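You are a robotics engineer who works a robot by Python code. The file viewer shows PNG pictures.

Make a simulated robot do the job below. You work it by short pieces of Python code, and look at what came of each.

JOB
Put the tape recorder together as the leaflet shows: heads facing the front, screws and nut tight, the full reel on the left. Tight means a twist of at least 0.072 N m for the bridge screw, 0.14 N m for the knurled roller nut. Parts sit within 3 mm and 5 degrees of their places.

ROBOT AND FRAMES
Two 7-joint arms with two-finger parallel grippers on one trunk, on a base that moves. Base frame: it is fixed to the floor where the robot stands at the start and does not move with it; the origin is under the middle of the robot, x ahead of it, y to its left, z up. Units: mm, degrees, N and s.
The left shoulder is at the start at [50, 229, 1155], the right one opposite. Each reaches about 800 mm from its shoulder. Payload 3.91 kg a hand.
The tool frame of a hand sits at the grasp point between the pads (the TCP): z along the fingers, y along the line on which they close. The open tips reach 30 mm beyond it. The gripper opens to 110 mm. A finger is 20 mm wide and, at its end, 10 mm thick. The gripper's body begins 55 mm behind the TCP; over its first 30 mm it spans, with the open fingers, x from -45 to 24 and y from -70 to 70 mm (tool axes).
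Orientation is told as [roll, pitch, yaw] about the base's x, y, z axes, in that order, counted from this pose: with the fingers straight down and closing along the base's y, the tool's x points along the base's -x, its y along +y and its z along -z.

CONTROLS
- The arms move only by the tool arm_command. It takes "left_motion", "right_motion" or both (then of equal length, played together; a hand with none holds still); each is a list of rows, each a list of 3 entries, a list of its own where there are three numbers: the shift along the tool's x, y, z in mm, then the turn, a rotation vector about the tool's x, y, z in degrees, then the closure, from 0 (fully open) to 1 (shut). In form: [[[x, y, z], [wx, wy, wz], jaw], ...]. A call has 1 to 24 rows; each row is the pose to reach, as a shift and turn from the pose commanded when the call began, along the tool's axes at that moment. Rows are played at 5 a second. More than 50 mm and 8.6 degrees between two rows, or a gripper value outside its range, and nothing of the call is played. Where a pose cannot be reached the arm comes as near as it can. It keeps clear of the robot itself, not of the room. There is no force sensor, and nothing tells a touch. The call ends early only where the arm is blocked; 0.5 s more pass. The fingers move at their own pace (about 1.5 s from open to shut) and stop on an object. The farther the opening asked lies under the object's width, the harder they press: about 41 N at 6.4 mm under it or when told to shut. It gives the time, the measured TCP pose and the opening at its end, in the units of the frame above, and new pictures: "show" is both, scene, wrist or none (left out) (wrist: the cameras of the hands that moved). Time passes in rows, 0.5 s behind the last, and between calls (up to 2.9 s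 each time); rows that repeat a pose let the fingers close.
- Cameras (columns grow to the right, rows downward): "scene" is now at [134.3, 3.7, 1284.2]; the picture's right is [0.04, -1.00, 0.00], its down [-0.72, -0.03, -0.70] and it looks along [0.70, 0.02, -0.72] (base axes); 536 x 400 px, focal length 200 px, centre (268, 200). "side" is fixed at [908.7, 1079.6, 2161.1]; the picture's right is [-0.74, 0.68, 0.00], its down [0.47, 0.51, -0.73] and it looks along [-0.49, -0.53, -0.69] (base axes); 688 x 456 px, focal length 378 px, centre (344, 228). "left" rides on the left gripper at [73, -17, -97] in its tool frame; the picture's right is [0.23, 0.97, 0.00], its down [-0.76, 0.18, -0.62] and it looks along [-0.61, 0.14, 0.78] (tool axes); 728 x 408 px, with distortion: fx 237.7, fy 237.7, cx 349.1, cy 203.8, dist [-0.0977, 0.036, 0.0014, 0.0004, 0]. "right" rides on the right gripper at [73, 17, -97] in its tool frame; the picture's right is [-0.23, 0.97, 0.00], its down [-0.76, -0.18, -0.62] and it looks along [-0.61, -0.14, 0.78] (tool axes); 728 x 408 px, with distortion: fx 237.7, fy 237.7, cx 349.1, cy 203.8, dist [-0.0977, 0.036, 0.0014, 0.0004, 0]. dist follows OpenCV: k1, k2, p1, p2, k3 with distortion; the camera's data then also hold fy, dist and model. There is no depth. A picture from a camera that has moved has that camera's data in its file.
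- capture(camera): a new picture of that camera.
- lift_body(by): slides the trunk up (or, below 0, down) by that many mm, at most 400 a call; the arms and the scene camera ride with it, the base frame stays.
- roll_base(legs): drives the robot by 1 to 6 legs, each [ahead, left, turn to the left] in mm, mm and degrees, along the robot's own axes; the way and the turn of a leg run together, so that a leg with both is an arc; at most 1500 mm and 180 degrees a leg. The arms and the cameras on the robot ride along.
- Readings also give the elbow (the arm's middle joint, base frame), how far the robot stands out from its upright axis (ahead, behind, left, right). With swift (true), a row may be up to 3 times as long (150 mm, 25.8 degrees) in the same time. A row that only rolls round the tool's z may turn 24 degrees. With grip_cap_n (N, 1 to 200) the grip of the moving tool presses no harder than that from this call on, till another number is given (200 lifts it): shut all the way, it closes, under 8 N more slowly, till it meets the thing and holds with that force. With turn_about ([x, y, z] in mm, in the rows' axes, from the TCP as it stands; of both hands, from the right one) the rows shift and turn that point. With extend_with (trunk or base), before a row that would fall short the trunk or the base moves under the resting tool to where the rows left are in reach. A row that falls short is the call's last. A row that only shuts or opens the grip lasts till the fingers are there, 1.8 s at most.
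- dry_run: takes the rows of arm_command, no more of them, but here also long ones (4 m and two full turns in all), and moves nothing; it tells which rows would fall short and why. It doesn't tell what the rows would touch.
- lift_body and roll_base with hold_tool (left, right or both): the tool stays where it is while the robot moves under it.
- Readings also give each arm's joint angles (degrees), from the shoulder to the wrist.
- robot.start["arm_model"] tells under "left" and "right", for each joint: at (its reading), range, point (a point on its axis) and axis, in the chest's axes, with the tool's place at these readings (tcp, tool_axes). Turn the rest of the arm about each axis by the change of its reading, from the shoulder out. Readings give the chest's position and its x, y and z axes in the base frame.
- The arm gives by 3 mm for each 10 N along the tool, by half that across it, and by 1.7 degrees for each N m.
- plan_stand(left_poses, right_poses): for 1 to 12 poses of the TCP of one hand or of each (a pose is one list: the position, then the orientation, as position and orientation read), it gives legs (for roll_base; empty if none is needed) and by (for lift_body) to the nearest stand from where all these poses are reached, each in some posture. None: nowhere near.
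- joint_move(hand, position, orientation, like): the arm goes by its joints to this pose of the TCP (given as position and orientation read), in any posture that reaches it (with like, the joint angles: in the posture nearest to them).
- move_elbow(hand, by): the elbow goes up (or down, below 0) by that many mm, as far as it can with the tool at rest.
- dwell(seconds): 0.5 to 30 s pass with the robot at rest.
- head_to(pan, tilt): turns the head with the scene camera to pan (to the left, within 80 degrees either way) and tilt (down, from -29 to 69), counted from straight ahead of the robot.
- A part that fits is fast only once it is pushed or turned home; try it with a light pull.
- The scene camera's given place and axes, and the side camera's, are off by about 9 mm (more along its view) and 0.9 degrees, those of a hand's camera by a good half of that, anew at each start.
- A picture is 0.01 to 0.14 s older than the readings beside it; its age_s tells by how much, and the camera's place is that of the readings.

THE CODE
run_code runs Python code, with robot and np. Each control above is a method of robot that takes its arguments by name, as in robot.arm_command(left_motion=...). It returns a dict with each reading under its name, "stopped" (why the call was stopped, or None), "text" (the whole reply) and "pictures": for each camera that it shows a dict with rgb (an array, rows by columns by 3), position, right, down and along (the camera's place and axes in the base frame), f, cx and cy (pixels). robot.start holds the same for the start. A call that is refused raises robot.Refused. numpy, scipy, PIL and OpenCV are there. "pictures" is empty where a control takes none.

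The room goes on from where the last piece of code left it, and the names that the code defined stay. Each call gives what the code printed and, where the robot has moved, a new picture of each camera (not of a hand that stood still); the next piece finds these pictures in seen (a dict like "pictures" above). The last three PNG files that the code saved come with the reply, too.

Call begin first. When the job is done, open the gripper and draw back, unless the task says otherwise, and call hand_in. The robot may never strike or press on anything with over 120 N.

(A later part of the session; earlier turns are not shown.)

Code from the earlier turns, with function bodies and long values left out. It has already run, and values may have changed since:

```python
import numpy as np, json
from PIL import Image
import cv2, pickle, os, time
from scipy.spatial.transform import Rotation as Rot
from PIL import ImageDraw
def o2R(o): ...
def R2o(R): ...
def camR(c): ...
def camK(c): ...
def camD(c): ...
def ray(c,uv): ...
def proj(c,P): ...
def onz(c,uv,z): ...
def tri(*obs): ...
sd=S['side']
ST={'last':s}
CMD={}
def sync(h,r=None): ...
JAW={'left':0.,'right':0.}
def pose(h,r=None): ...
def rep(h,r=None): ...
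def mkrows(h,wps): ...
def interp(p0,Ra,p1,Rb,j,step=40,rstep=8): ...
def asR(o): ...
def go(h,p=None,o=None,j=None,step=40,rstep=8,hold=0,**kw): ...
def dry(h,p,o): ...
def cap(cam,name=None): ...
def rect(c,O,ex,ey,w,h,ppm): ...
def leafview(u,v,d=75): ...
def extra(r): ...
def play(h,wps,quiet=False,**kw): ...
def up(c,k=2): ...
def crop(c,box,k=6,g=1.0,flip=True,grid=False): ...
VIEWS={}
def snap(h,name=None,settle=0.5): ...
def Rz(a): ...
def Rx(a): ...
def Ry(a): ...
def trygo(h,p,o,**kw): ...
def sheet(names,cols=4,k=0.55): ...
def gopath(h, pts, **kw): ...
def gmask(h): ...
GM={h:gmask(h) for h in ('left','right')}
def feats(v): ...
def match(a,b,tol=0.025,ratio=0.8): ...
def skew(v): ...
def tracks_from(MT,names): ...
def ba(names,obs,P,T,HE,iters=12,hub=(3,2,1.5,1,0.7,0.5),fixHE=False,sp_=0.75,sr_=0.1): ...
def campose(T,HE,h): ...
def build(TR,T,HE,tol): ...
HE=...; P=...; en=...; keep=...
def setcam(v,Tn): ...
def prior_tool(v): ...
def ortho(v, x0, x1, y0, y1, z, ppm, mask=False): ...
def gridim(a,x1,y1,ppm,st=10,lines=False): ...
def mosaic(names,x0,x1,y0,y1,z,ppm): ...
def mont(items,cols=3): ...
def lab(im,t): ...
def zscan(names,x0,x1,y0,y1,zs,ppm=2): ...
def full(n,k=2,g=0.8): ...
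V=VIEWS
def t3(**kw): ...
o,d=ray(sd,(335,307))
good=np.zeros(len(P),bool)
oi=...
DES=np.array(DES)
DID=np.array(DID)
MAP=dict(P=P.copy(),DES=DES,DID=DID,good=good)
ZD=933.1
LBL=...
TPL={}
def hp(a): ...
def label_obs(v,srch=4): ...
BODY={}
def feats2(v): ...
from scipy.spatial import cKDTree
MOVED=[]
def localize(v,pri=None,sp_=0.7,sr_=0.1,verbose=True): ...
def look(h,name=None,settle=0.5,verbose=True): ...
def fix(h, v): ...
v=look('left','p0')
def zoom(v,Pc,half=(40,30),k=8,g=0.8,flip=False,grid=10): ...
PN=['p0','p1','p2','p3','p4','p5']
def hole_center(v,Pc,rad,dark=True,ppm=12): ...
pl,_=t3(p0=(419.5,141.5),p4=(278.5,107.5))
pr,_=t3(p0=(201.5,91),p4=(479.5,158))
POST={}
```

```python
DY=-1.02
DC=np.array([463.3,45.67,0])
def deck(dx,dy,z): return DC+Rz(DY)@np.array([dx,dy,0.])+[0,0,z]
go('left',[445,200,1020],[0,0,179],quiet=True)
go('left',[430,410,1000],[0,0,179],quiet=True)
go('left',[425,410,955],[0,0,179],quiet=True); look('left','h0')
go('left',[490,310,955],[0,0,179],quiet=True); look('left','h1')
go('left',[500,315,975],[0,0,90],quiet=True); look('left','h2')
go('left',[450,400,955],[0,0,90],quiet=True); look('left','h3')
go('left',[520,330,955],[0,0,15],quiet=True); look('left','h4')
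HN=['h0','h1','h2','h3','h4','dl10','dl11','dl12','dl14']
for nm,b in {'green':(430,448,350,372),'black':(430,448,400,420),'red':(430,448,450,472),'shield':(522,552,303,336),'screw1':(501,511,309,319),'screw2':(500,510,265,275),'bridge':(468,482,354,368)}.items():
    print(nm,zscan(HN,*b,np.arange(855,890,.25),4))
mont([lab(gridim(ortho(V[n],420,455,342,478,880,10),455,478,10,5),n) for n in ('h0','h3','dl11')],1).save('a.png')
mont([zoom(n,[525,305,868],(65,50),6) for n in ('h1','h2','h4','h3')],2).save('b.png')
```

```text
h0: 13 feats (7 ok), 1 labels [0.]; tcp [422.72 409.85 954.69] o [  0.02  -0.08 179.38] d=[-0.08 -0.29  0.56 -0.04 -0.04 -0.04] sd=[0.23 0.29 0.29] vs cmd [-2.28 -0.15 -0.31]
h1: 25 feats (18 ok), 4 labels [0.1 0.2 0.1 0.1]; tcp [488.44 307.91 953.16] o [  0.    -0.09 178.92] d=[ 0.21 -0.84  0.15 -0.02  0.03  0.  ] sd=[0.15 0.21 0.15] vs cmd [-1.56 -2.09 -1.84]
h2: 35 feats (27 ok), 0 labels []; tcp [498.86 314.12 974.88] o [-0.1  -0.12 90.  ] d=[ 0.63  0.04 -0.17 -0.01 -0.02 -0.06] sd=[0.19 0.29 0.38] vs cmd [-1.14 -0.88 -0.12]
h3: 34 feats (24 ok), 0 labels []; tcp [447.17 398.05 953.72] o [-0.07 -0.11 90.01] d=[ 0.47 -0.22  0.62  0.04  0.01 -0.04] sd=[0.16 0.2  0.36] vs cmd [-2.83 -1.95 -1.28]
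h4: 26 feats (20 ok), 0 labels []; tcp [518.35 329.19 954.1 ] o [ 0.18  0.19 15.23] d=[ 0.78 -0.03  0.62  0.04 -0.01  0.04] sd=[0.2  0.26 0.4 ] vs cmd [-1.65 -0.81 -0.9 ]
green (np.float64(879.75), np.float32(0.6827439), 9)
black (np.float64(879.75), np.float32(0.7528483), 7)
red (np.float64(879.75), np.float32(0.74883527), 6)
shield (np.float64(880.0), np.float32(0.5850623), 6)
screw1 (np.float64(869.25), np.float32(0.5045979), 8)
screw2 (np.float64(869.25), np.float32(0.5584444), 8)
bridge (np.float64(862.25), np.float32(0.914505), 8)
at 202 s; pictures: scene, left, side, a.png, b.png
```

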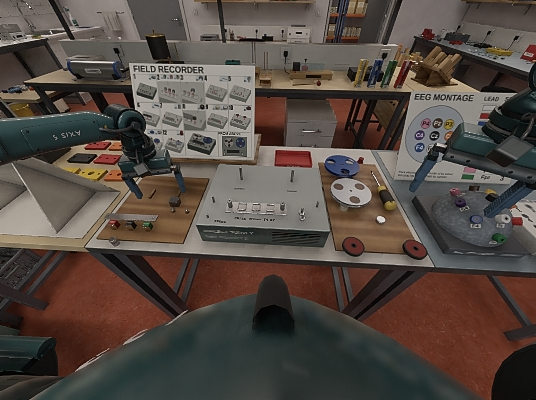

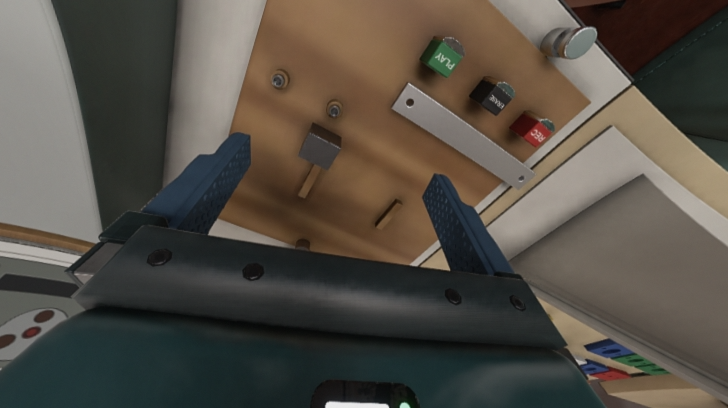

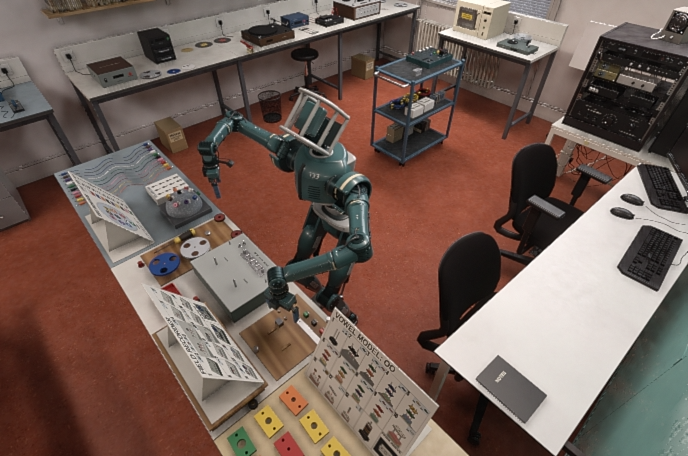

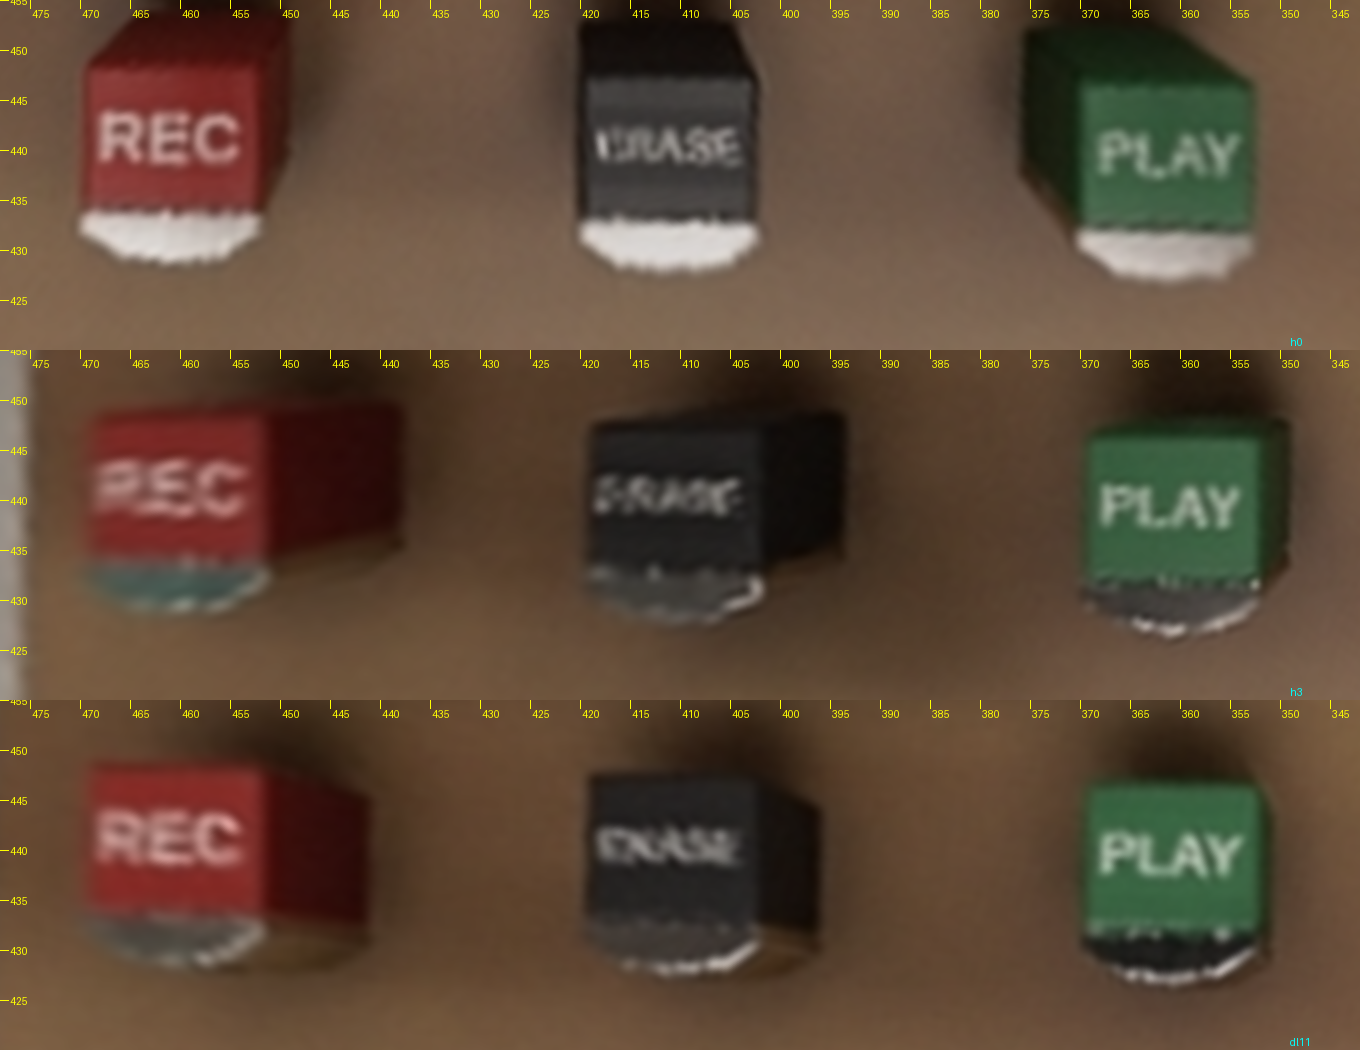

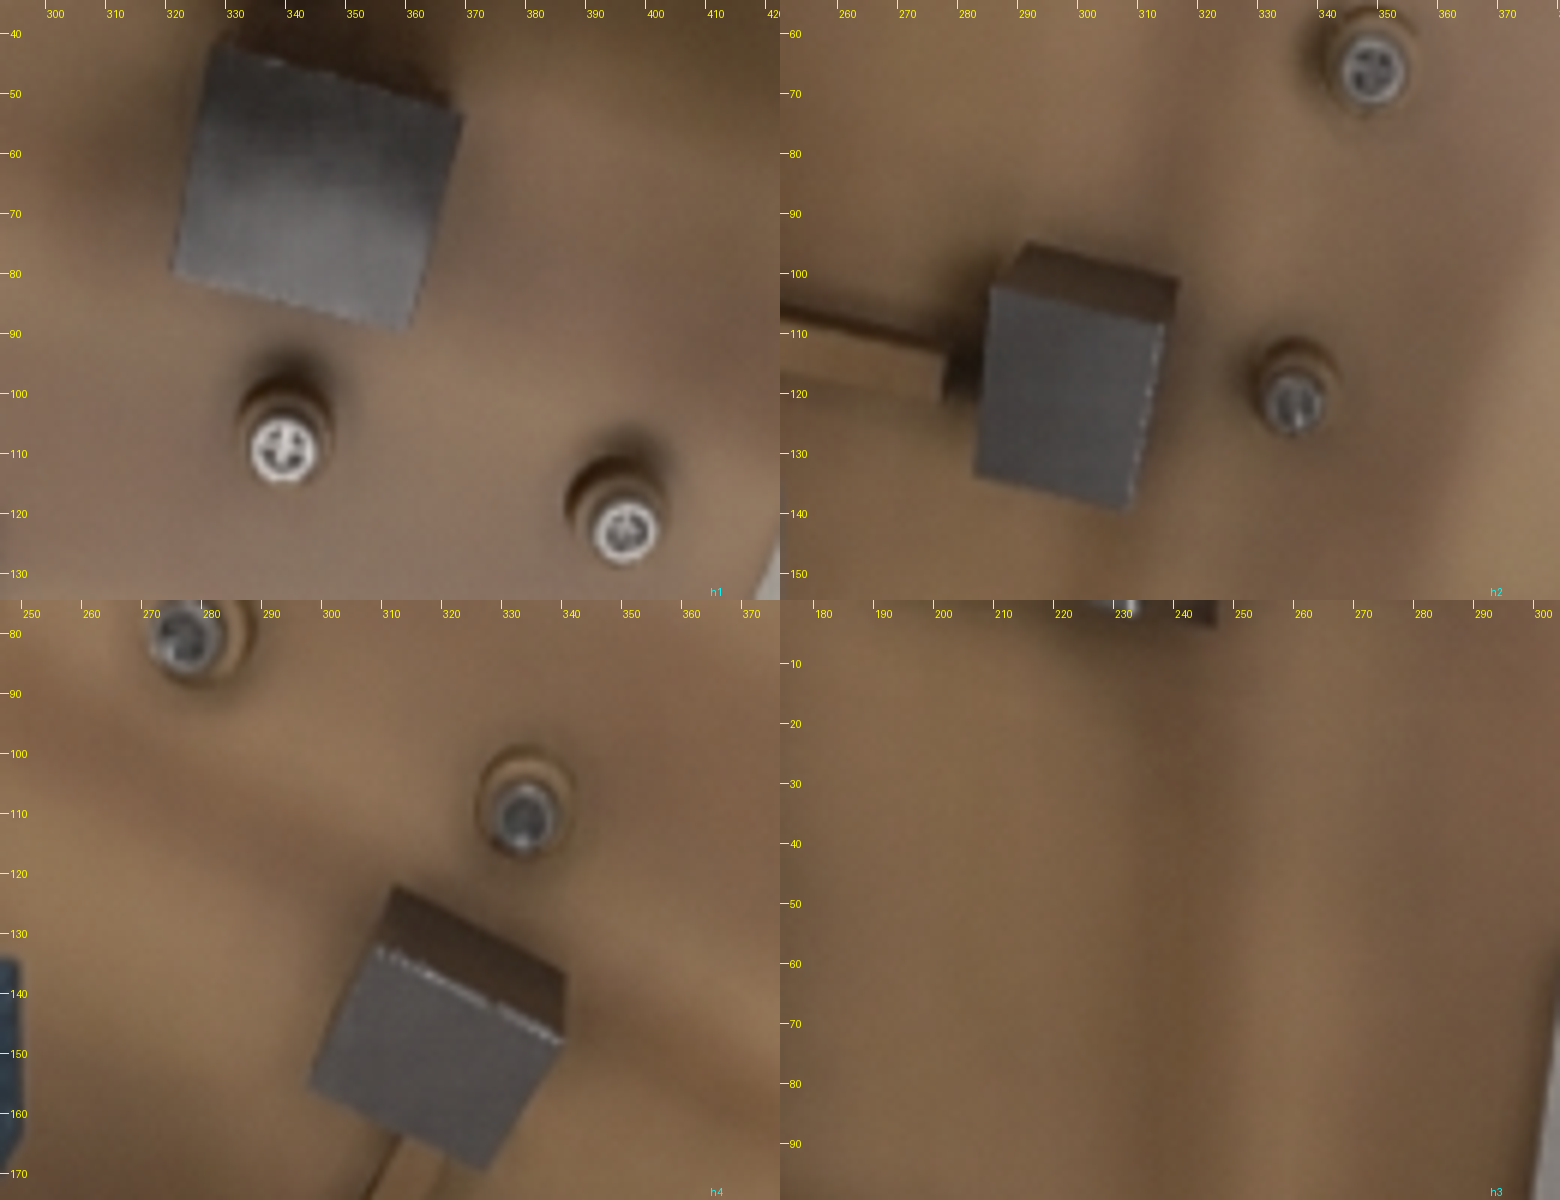

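```python
def jaw(w): return float(np.clip(1-w/110.,0,1))
def grip(h,w,cap_=None,n=1):
    kw={} if cap_ is None else {'grip_cap_n':cap_}
    p,R=CMD[h]; r=play(h,[(p,R,jaw(w))]*n,quiet=True,**kw); 
    return r
def rel(h,d,step=40,hold=0,quiet=True,**kw): return go(h,CMD[h][0]+np.array(d,float),None,step=step,hold=hold,quiet=quiet,**kw)
def servo(h,p,o,tol=0.3,n=3,verbose=True,step=40):
    p=np.array(p,float); R=asR(o)
    for i in range(n):
        go(h,p,R,quiet=True,step=step); v=look(h,verbose=False); e=v['T'][0]-p; er=Rot.from_matrix(v['T'][1]@R.T).as_rotvec(degrees=True)
        if verbose: print(f" {v['name']} err {e} rerr {er} sd {v.get('sd',np.ones(3))[:3]} open {v['open']}")
        fix(h,v)
        if np.abs(e).max()<tol: break
    return v
go('left',[480,360,980],[0,0,90],quiet=True)
go('left',[440,405,960],[0,0,179],j=jaw(34),quiet=True)
v=servo('left',[437.9,411,925],[0,0,179],tol=0.2,n=4)
def overlay(v,Pc,segs,half=(50,40),k=8,g=0.8,flip=False):
    if isinstance(v,str): v=V[v]
    uv=proj(v,Pc); x=int(np.clip(uv[0],half[0],v['rgb'].shape[1]-half[0])); y=int(np.clip(uv[1],half[1],v['rgb'].shape[0]-half[1]))
    x0,y0=x-half[0],y-half[1]; im=crop(v,(x0,y0,x+half[0],y+half[1]),k,g,flip,10); d=ImageDraw.Draw(im)
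    for pts,col in segs:
        q=(proj(v,np.array(pts,float))-[x0,y0]+0.5)*k
        if flip: q=np.array(im.size)-q
        if len(q)==1: d.ellipse([q[0,0]-2,q[0,1]-2,q[0,0]+2,q[0,1]+2],fill=col)
        else: d.line([tuple(a) for a in q],fill=col,width=1)
    return lab(im,v.get('name',''))
def rectp(c,sx,sy,yaw=DY): return [np.array(c)+Rz(yaw)@np.array([a*sx/2,b*sy/2,0]) for a,b in ((1,1),(1,-1),(-1,-1),(-1,1),(1,1))]
def circ(c,d,R=np.eye(3),n=48): return [np.array(c)+R@np.array([np.cos(a),np.sin(a),0])*d/2 for a in np.linspace(0,2*np.pi,n+1)]
def tooldraw(v,col='cyan'):
    p,R=v['T']; w=v['open']/2; out=[]
    for s_ in (1,-1):
        out.append(([p+R@np.array(q) for q in ((10,s_*w,0),(10,s_*w,30),(-10,s_*w,30),(-10,s_*w,0))],col))
        out.append(([p+R@np.array(q) for q in ((10,s_*w,30),(10,s_*(w+10),30))],col))
    return out
overlay(v,[437.9,411,890],tooldraw(v)+[(rectp([437.9,411,879.8],20,18),'yellow')],(70,55),10).save('a.png')
```

```text
l69 err [-1.98  0.68 -0.01] rerr [ 0.06 -0.08  0.1 ] sd [0.32 0.33 0.47] open 33.4
 l70 err [ 0.02 -0.5  -0.59] rerr [ 0.07 -0.11  0.06] sd [0.26 0.26 0.44] open 33.4
 l71 err [ 0.02 -0.41  0.53] rerr [0.04 0.35 0.04] sd [0.27 0.27 0.44] open 33.4
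 l72 err [ 0.98  0.08 -0.47] rerr [ 0.   -0.1   0.12] sd [0.3  0.3  0.45] open 33.4
at 211 s; pictures: scene, left, side, a.png
```

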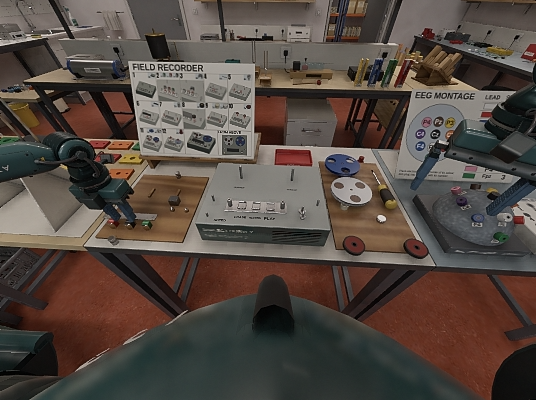

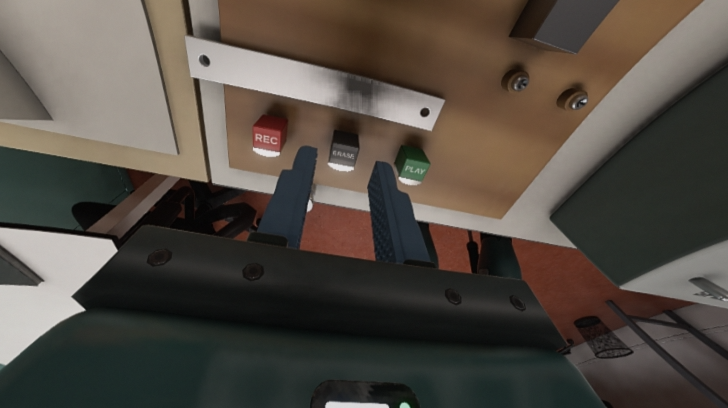

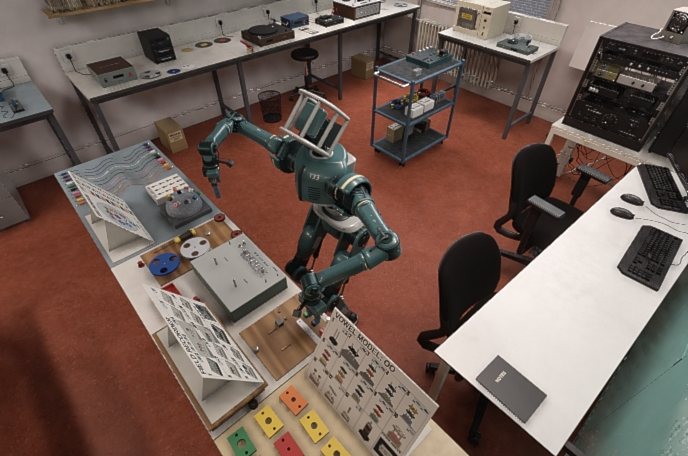

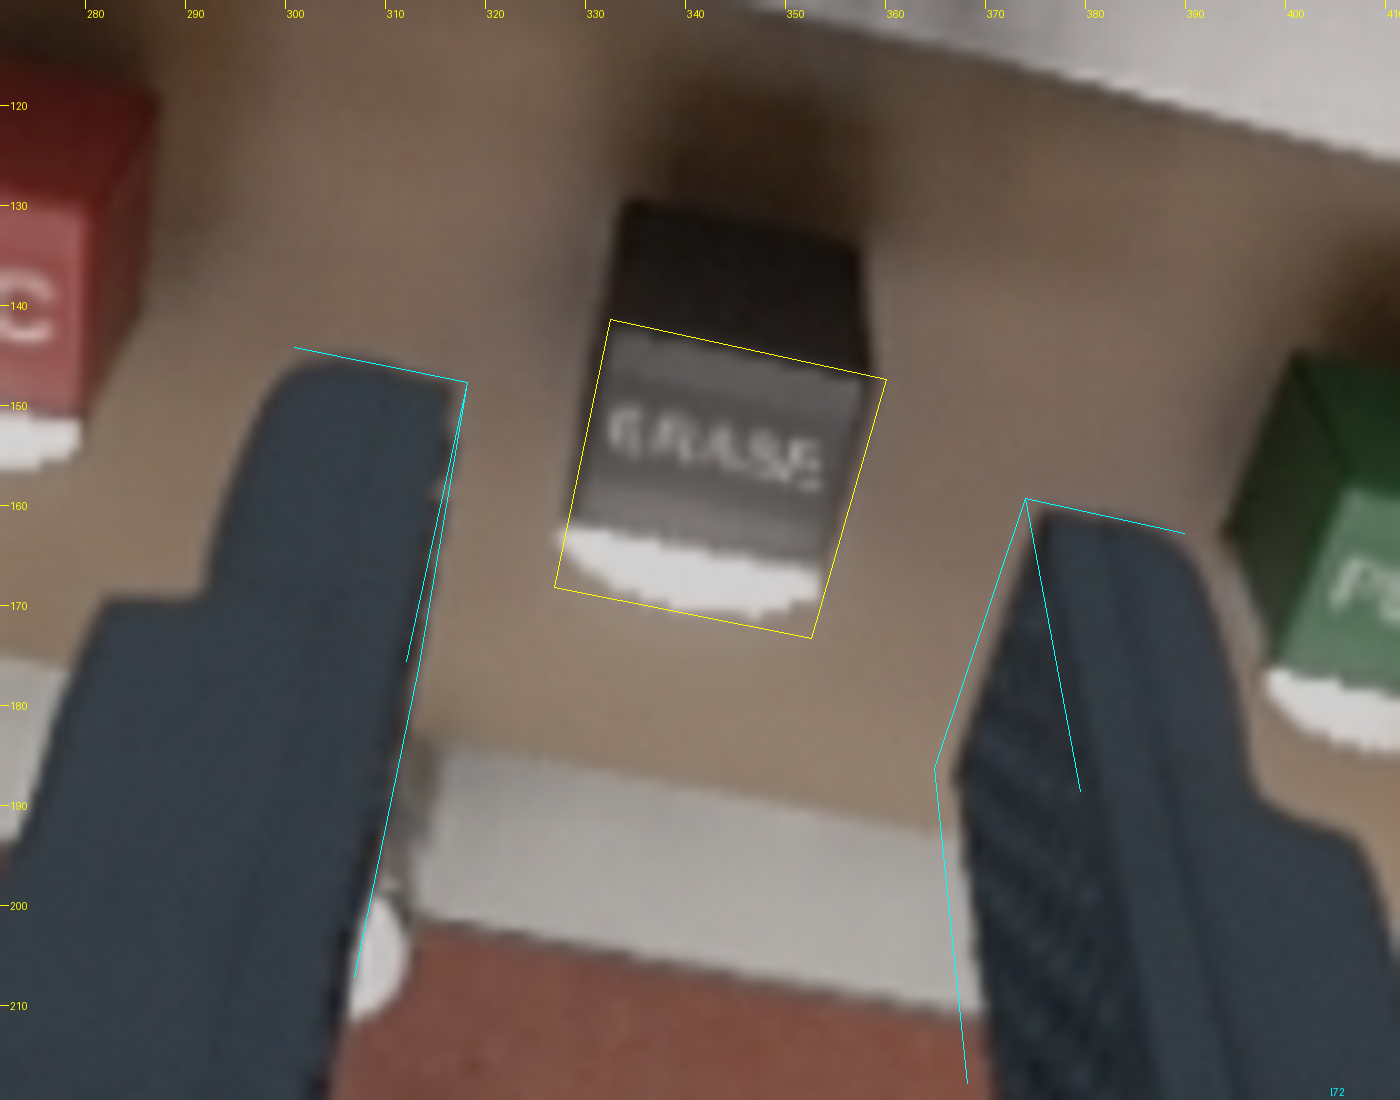

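```python
go('left',[437.9,411.2,897.5],[0,0,179],step=15)
r=grip('left',0,20,n=3); rep('left')
v1=look('left','g1')
rel('left',[0,0,40],step=15); v2=look('left','g2')
def tooldraw(v,col='cyan'):
    p,R=v['T']; w=v['open']/2+1; out=[]
    for s_ in (1,-1):
        out.append(([p+R@np.array(q) for q in ((10,s_*w,0),(10,s_*w,29.5),(-10,s_*w,29.5),(-10,s_*w,0))],col))
    return out
def tpt(v,q): return v['T'][0]+v['T'][1]@np.array(q,float)
mont([overlay(v,tpt(v,[0,0,25]),tooldraw(v),(40,40),10) for v in (v1,v2)],2).save('a.png')
```

```text
left t=211.9 p=[437.5 410.9 897.5] o=[  0.    0.2 178.6] open=33.4 err=[-0.4 -0.3  0. ] rerr=[-0.  -0.2 -0.4] stop=None
left t=213.4 p=[437.5 410.9 897.5] o=[  0.    0.2 178.6] open=17.4 err=[-0.4 -0.3  0. ] rerr=[-0.  -0.2 -0.4] stop=None
g1: 7 feats (6 ok), 0 labels []; tcp [438.25 411.86 897.15] o [ -0.03   0.14 178.6 ] d=[ 0.87  0.43 -0.07  0.02 -0.02  0.01] sd=[0.35 0.32 0.43] vs cmd [ 0.35  0.66 -0.35]
g2: 5 feats (4 ok), 0 labels []; tcp [437.39 411.49 937.34] o [ -0.01   0.17 178.62] d=[ 0.16 -0.34  0.13  0.01 -0.   -0.03] sd=[0.41 0.45 0.66] vs cmd [-0.51  0.29 -0.16]
at 215 s; pictures: scene, left, side, a.png
```

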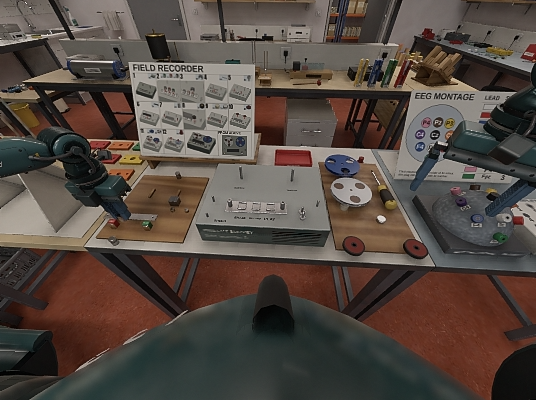

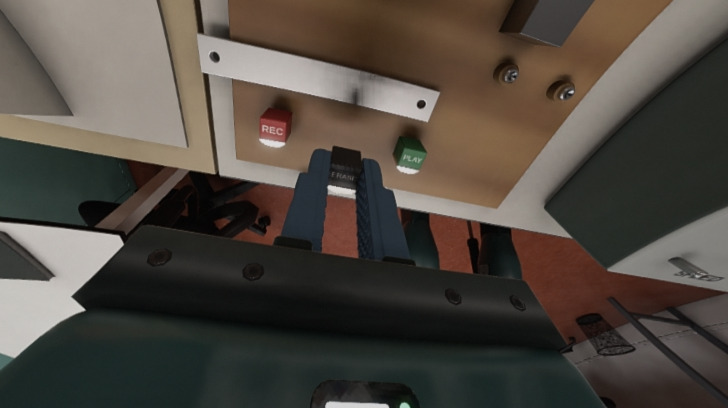

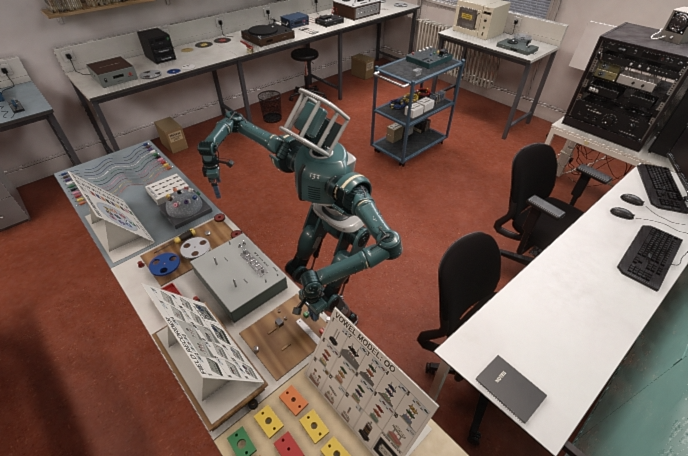

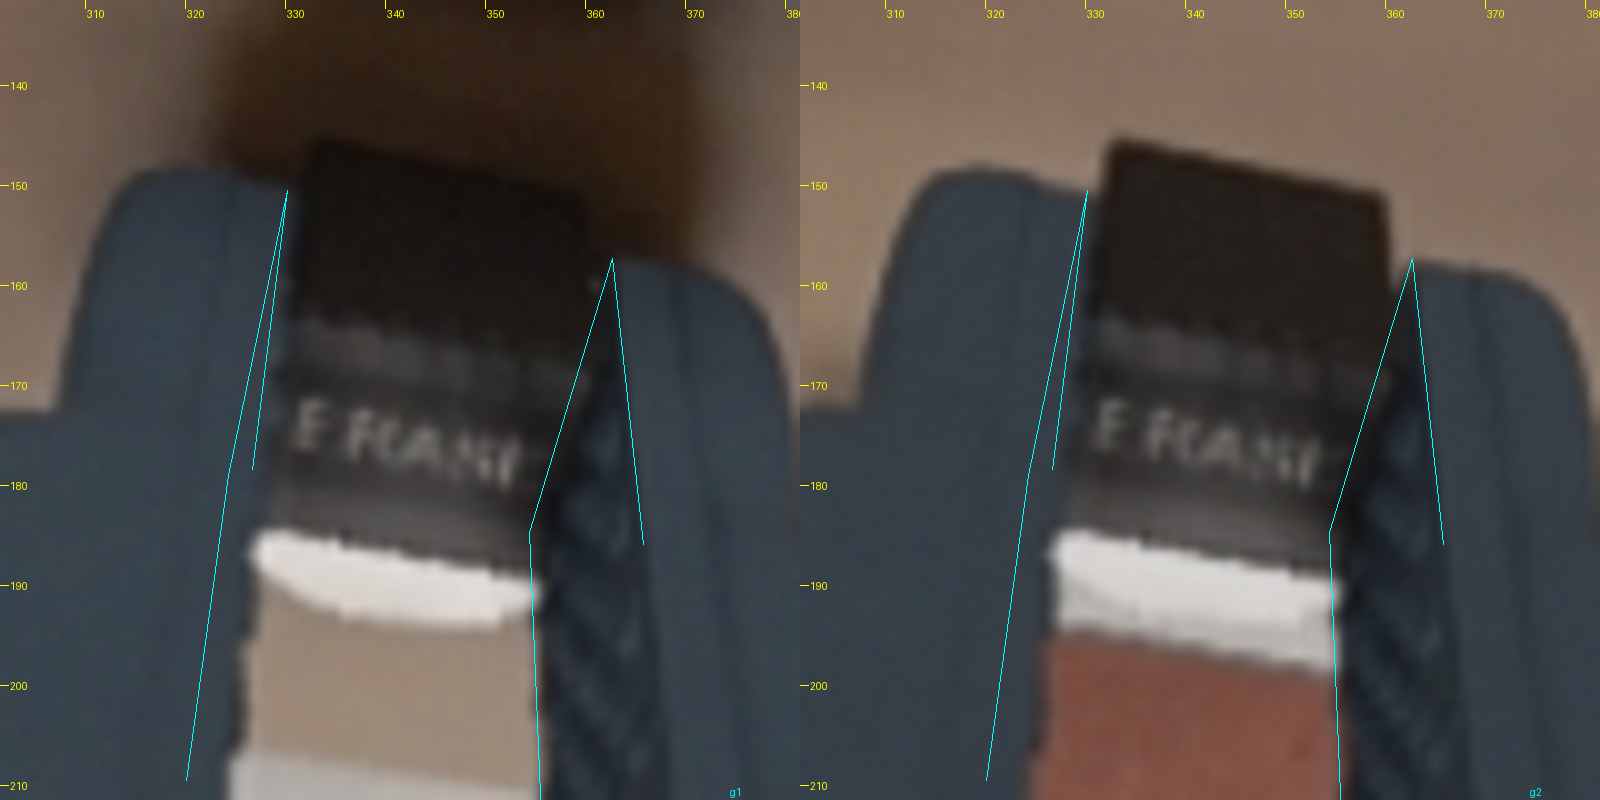

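```python
def toolcam(v):
    c=dict(v); t,R=HE[v['hand']]; c['position']=t; c['right'],c['down'],c['along']=R.T; return c
def onplane(c,uv,ax,val):
    o,d=ray(c,uv); return o+d*(val-o[ax])/d[ax]
tc=toolcam(V['g2'])
a=onplane(tc,(346,166.0),2,17.5); print('top back edge',a,'front',onplane(tc,(341,193.3),2,17.5))
print('bottom back',onplane(tc,(332.3,144.7),0,a[0]),onplane(tc,(359.7,150.9),0,a[0]))
rel('left',[0,0,75])
go('left',[464,250,1012],[0,0,179],quiet=True)
tgt=deck(0,38,0)
go('left',[tgt[0],tgt[1],1012],[0,0,180+DY],quiet=True)
v=servo('left',[tgt[0],tgt[1],990],[0,0,180+DY],tol=0.2,n=4)
```

```text
top back edge [ 8.85 -0.07 17.5 ] front [-9.81  1.16 17.5 ]
bottom back [ 8.85 -8.8  40.23] [ 8.85  8.61 39.69]
 l75 err [-3.69  0.85  1.27] rerr [ 0.02 -0.13 -0.38] sd [0.11 0.09 0.1 ] open 17.4
 l76 err [ 0.67 -0.3  -0.14] rerr [ 0.01 -0.1   0.1 ] sd [0.1  0.09 0.1 ] open 17.4
 l77 err [ 0.69 -0.31 -0.1 ] rerr [ 0.02 -0.1   0.09] sd [0.1  0.09 0.1 ] open 17.4
 l78 err [-0.06 -0.28 -0.31] rerr [-0.05  0.42  0.11] sd [0.09 0.09 0.1 ] open 17.4
at 223 s; pictures: scene, left, side
```

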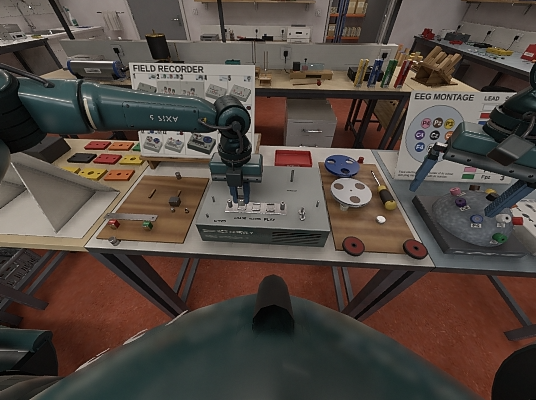

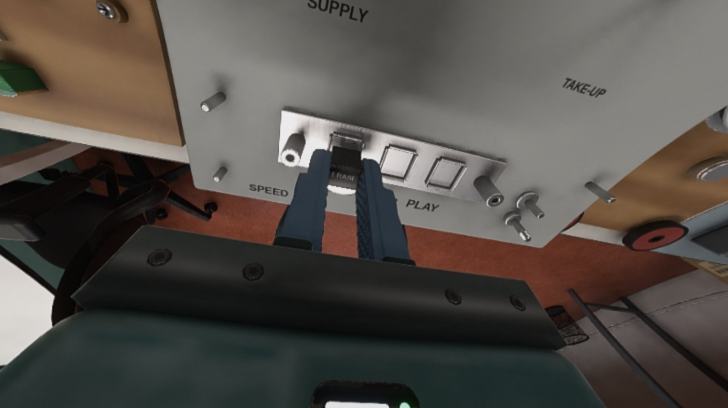

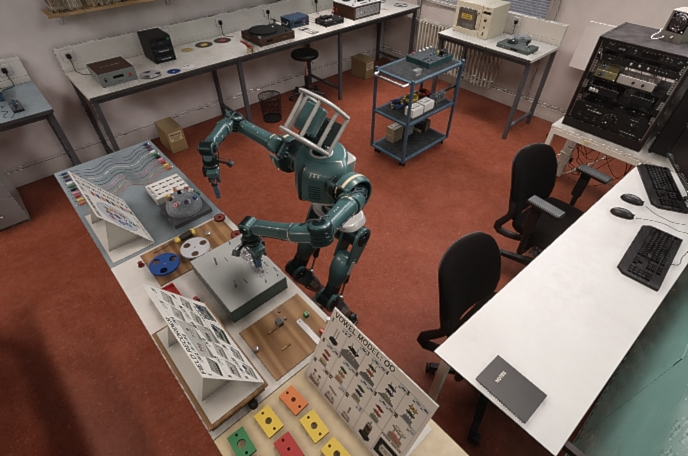

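```python
def servo(h,p,o,tol=0.3,n=4,verbose=True,back=(0,0,10),step=20,first=True):
    p=np.array(p,float); R=asR(o); back=np.array(back,float)
    for i in range(n):
        p0,Ra=CMD[h]
        w=interp(p0,Ra,p+back,R,JAW[h],step); w+=[w[-1]]; w+=interp(p+back,R,p,R,JAW[h],5)
        play(h,w,quiet=True)
        v=look(h,verbose=False); e=v['T'][0]-p; er=Rot.from_matrix(v['T'][1]@R.T).as_rotvec(degrees=True)
        if verbose: print(f" {v['name']} err {e} rerr {er} sd {v.get('sd',np.ones(3))[:3]} open {v['open']}")
        fix(h,v)
        if np.abs(e[:2]).max()<tol and abs(e[2])<2*tol: break
    return v
v=servo('left',[tgt[0]+0.8,tgt[1],983],[0,0,180+DY],tol=0.3,n=5)
def pocket(c): return [(rectp([c[0],c[1],936.1],21.2,19),'yellow'),(rectp([c[0],c[1],941.5],24,22),'red')]
def trect(v,c,sx,sy): return [tpt(v,np.array(c)+[a*sx/2,b*sy/2,0]) for a,b in ((1,1),(1,-1),(-1,-1),(-1,1),(1,1))]
overlay(v,[tgt[0],tgt[1],945],pocket(tgt)+[(trect(v,[-0.8,0,40],19.5,18),'cyan')],(50,40),12).save('a.png')
```

```text
l79 err [0.38 0.21 0.65] rerr [ 0.02 -0.11  0.1 ] sd [0.09 0.08 0.1 ] open 17.4
 l80 err [ 0.65 -0.01  0.37] rerr [ 0.01 -0.1  -0.41] sd [0.09 0.08 0.1 ] open 17.4
 l81 err [-0.54 -0.11 -0.24] rerr [-0.04 -0.09  0.11] sd [0.09 0.08 0.1 ] open 17.4
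 l82 err [ 0.02 -0.08  0.18] rerr [-0.   -0.1   0.12] sd [0.09 0.08 0.1 ] open 17.4
at 230 s; pictures: scene, left, side, a.png
```

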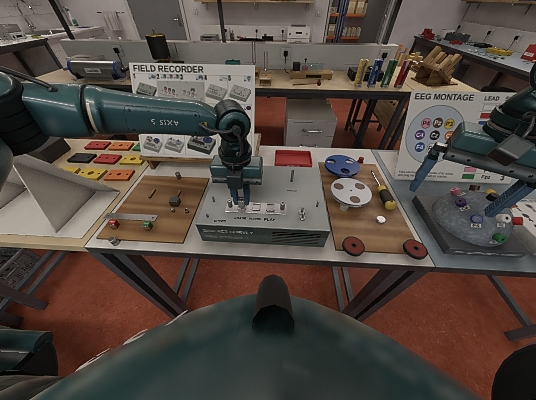

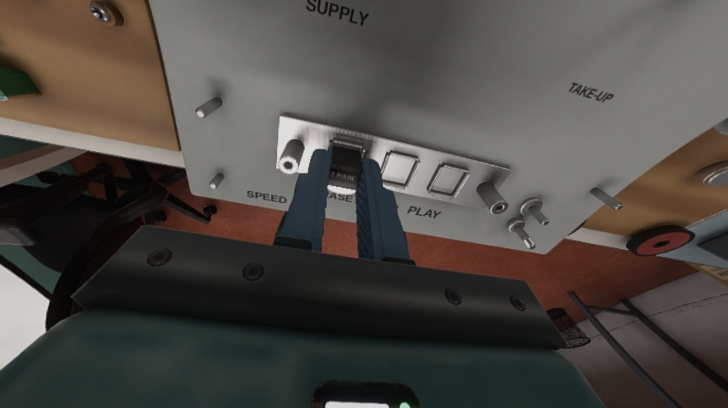

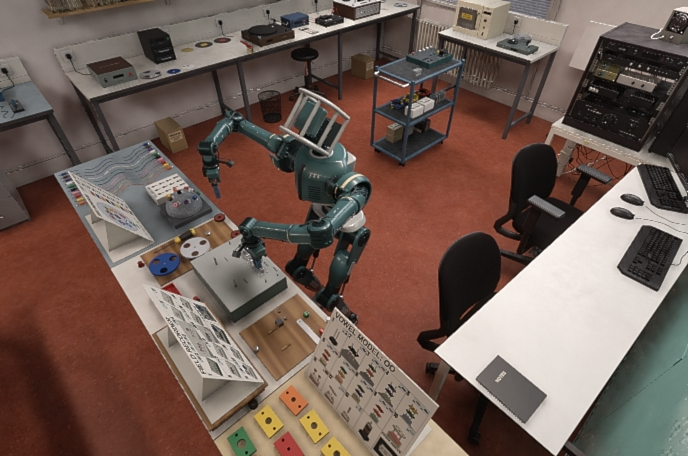

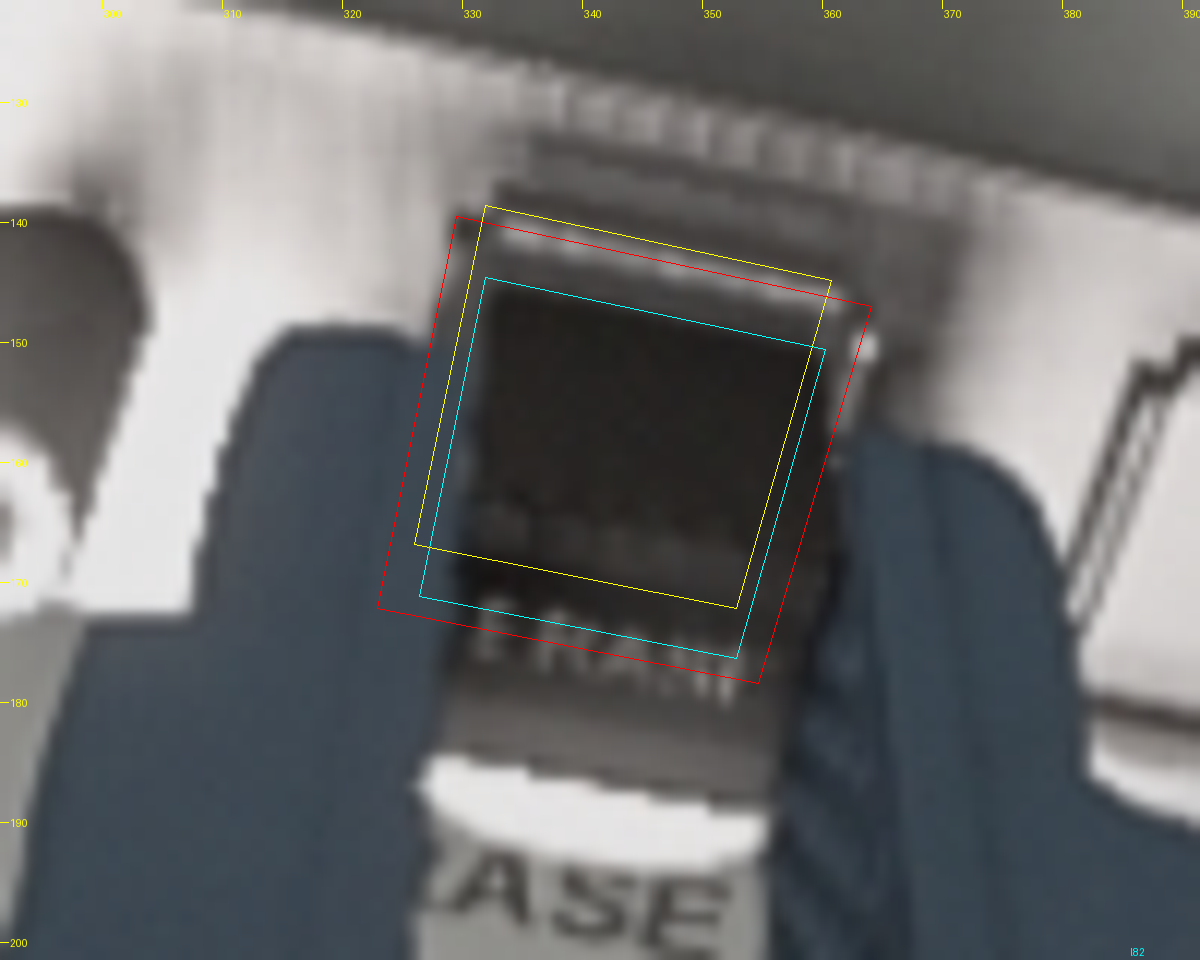

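```python
def lower(h,zs,step=2.0):
    for z in zs:
        p=CMD[h][0].copy(); p[2]=z; go(h,p,step=step,quiet=True); v=look(h,verbose=False)
        print(f" {v['name']} cmd z {z}: tcp {v['T'][0]} d {v['T'][0]-CMD[h][0]} rerr {Rot.from_matrix(v['T'][1]@CMD[h][1].T).as_rotvec(degrees=True)} open {v['open']}")
    return v
v=lower('left',[979,976,974.5,973])
overlay(v,[tgt[0],tgt[1],945],pocket(tgt)+[(trect(v,[-0.8,0,17.5],19.5,18),'cyan')],(50,40),12).save('a.png')
```

```text
l83 cmd z 979: tcp [464.49  83.19 979.09] d [-0.31 -0.4   0.09] rerr [ 0.02  0.   -0.02] open 17.4
 l84 cmd z 976: tcp [464.08  83.28 976.5 ] d [-0.72 -0.31  0.5 ] rerr [-0.02  0.38  0.01] open 17.4
 l85 cmd z 974.5: tcp [464.01  83.22 976.39] d [-0.79 -0.36  1.89] rerr [-0.02  0.27  0.03] open 17.4
 l86 cmd z 973: tcp [464.22  83.17 976.35] d [-0.57 -0.42  3.35] rerr [ 0.01  0.33 -0.04] open 17.4
at 234 s; pictures: scene, left, side, a.png
```

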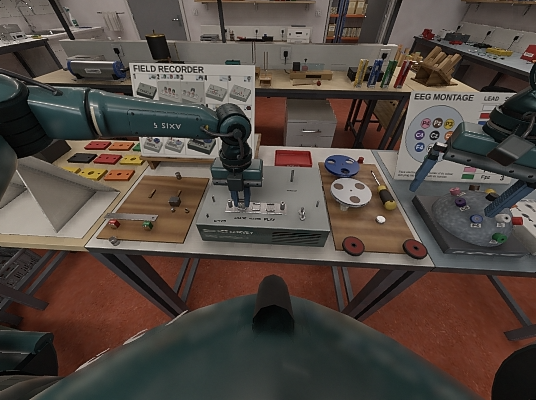

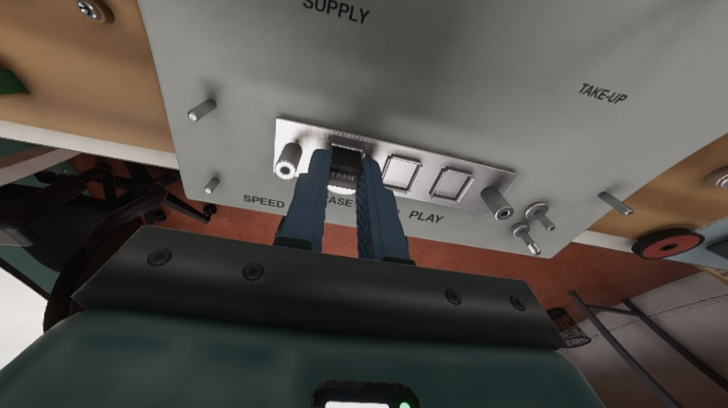

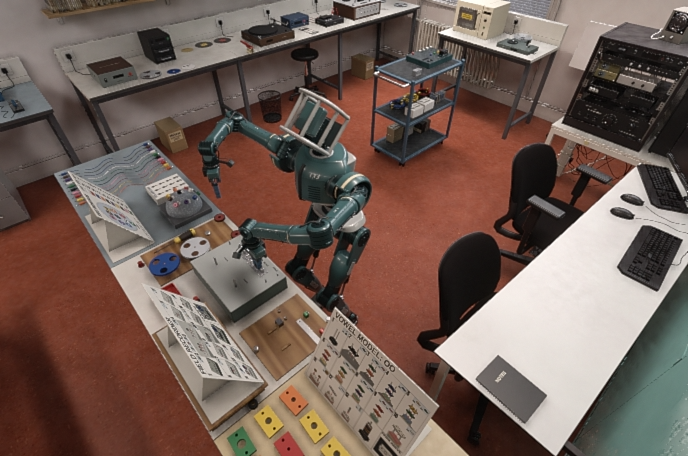

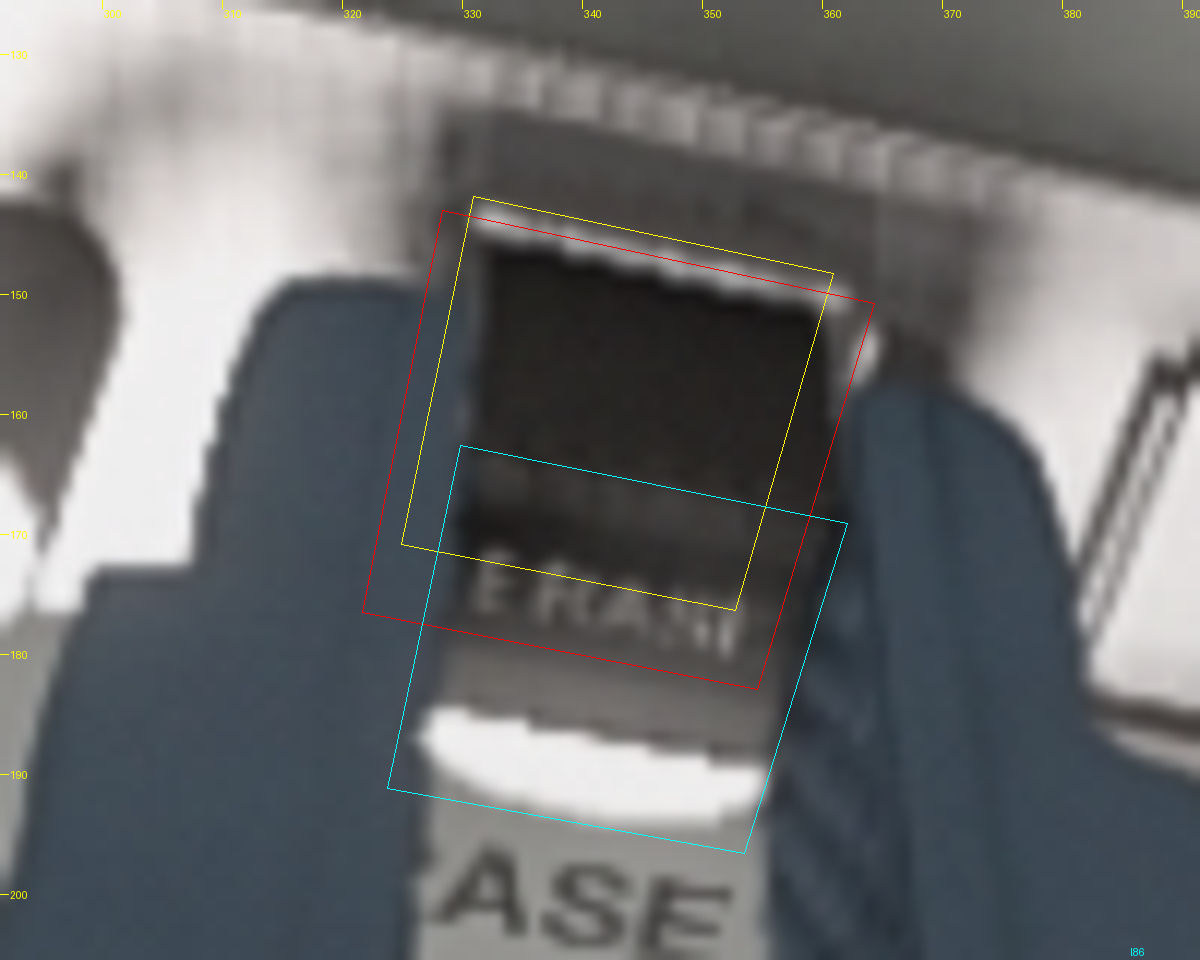

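```python
lower('left',[976]); grip('left',30,n=2); rel('left',[0,0,36],step=12); v=look('left'); fix('left',v)
zoom(v,[464,83,950],(60,45),8).save('a.png')
go('left',[450,250,1012],[0,0,179],j=jaw(32),quiet=True)
go('left',[438.8,420,975],[0,0,179],quiet=True); print(ST['last']['left_elbow'],ST['last']['left_joint angles'])
go('left',[438.8,445,935],[0,0,179],quiet=True); print(ST['last']['left_elbow'],ST['last']['left_joint angles'])
Image.fromarray(cap('side')['rgb']).crop((230,170,420,380)).resize((950,1050),Image.LANCZOS).save('b.png')
```

```text
l87 cmd z 976: tcp [464.29  83.18 976.43] d [-0.51 -0.41  0.43] rerr [ 0.    0.33 -0.02] open 17.4
l88: 102 feats (85 ok), 6 labels [0.3 0.1 0.1 0.2 0.1 0. ]; tcp [ 465.04   83.03 1012.96] o [  0.    -0.18 179.09] d=[ 0.54  0.22 -0.04  0.07  0.01  0.01] sd=[0.11 0.08 0.09] vs cmd [ 0.24 -0.56  0.96]
[159.5, 519.3, 1201.8] [110.7, 72.1, -116.9, 96.9, -84.4, 82.4, 22.1]
[156.3, 522.2, 1192.8] [105.6, 73.1, -118.1, 93.3, -86.1, 76.8, 17.7]
at 242 s; pictures: scene, left, side, a.png, b.png
```

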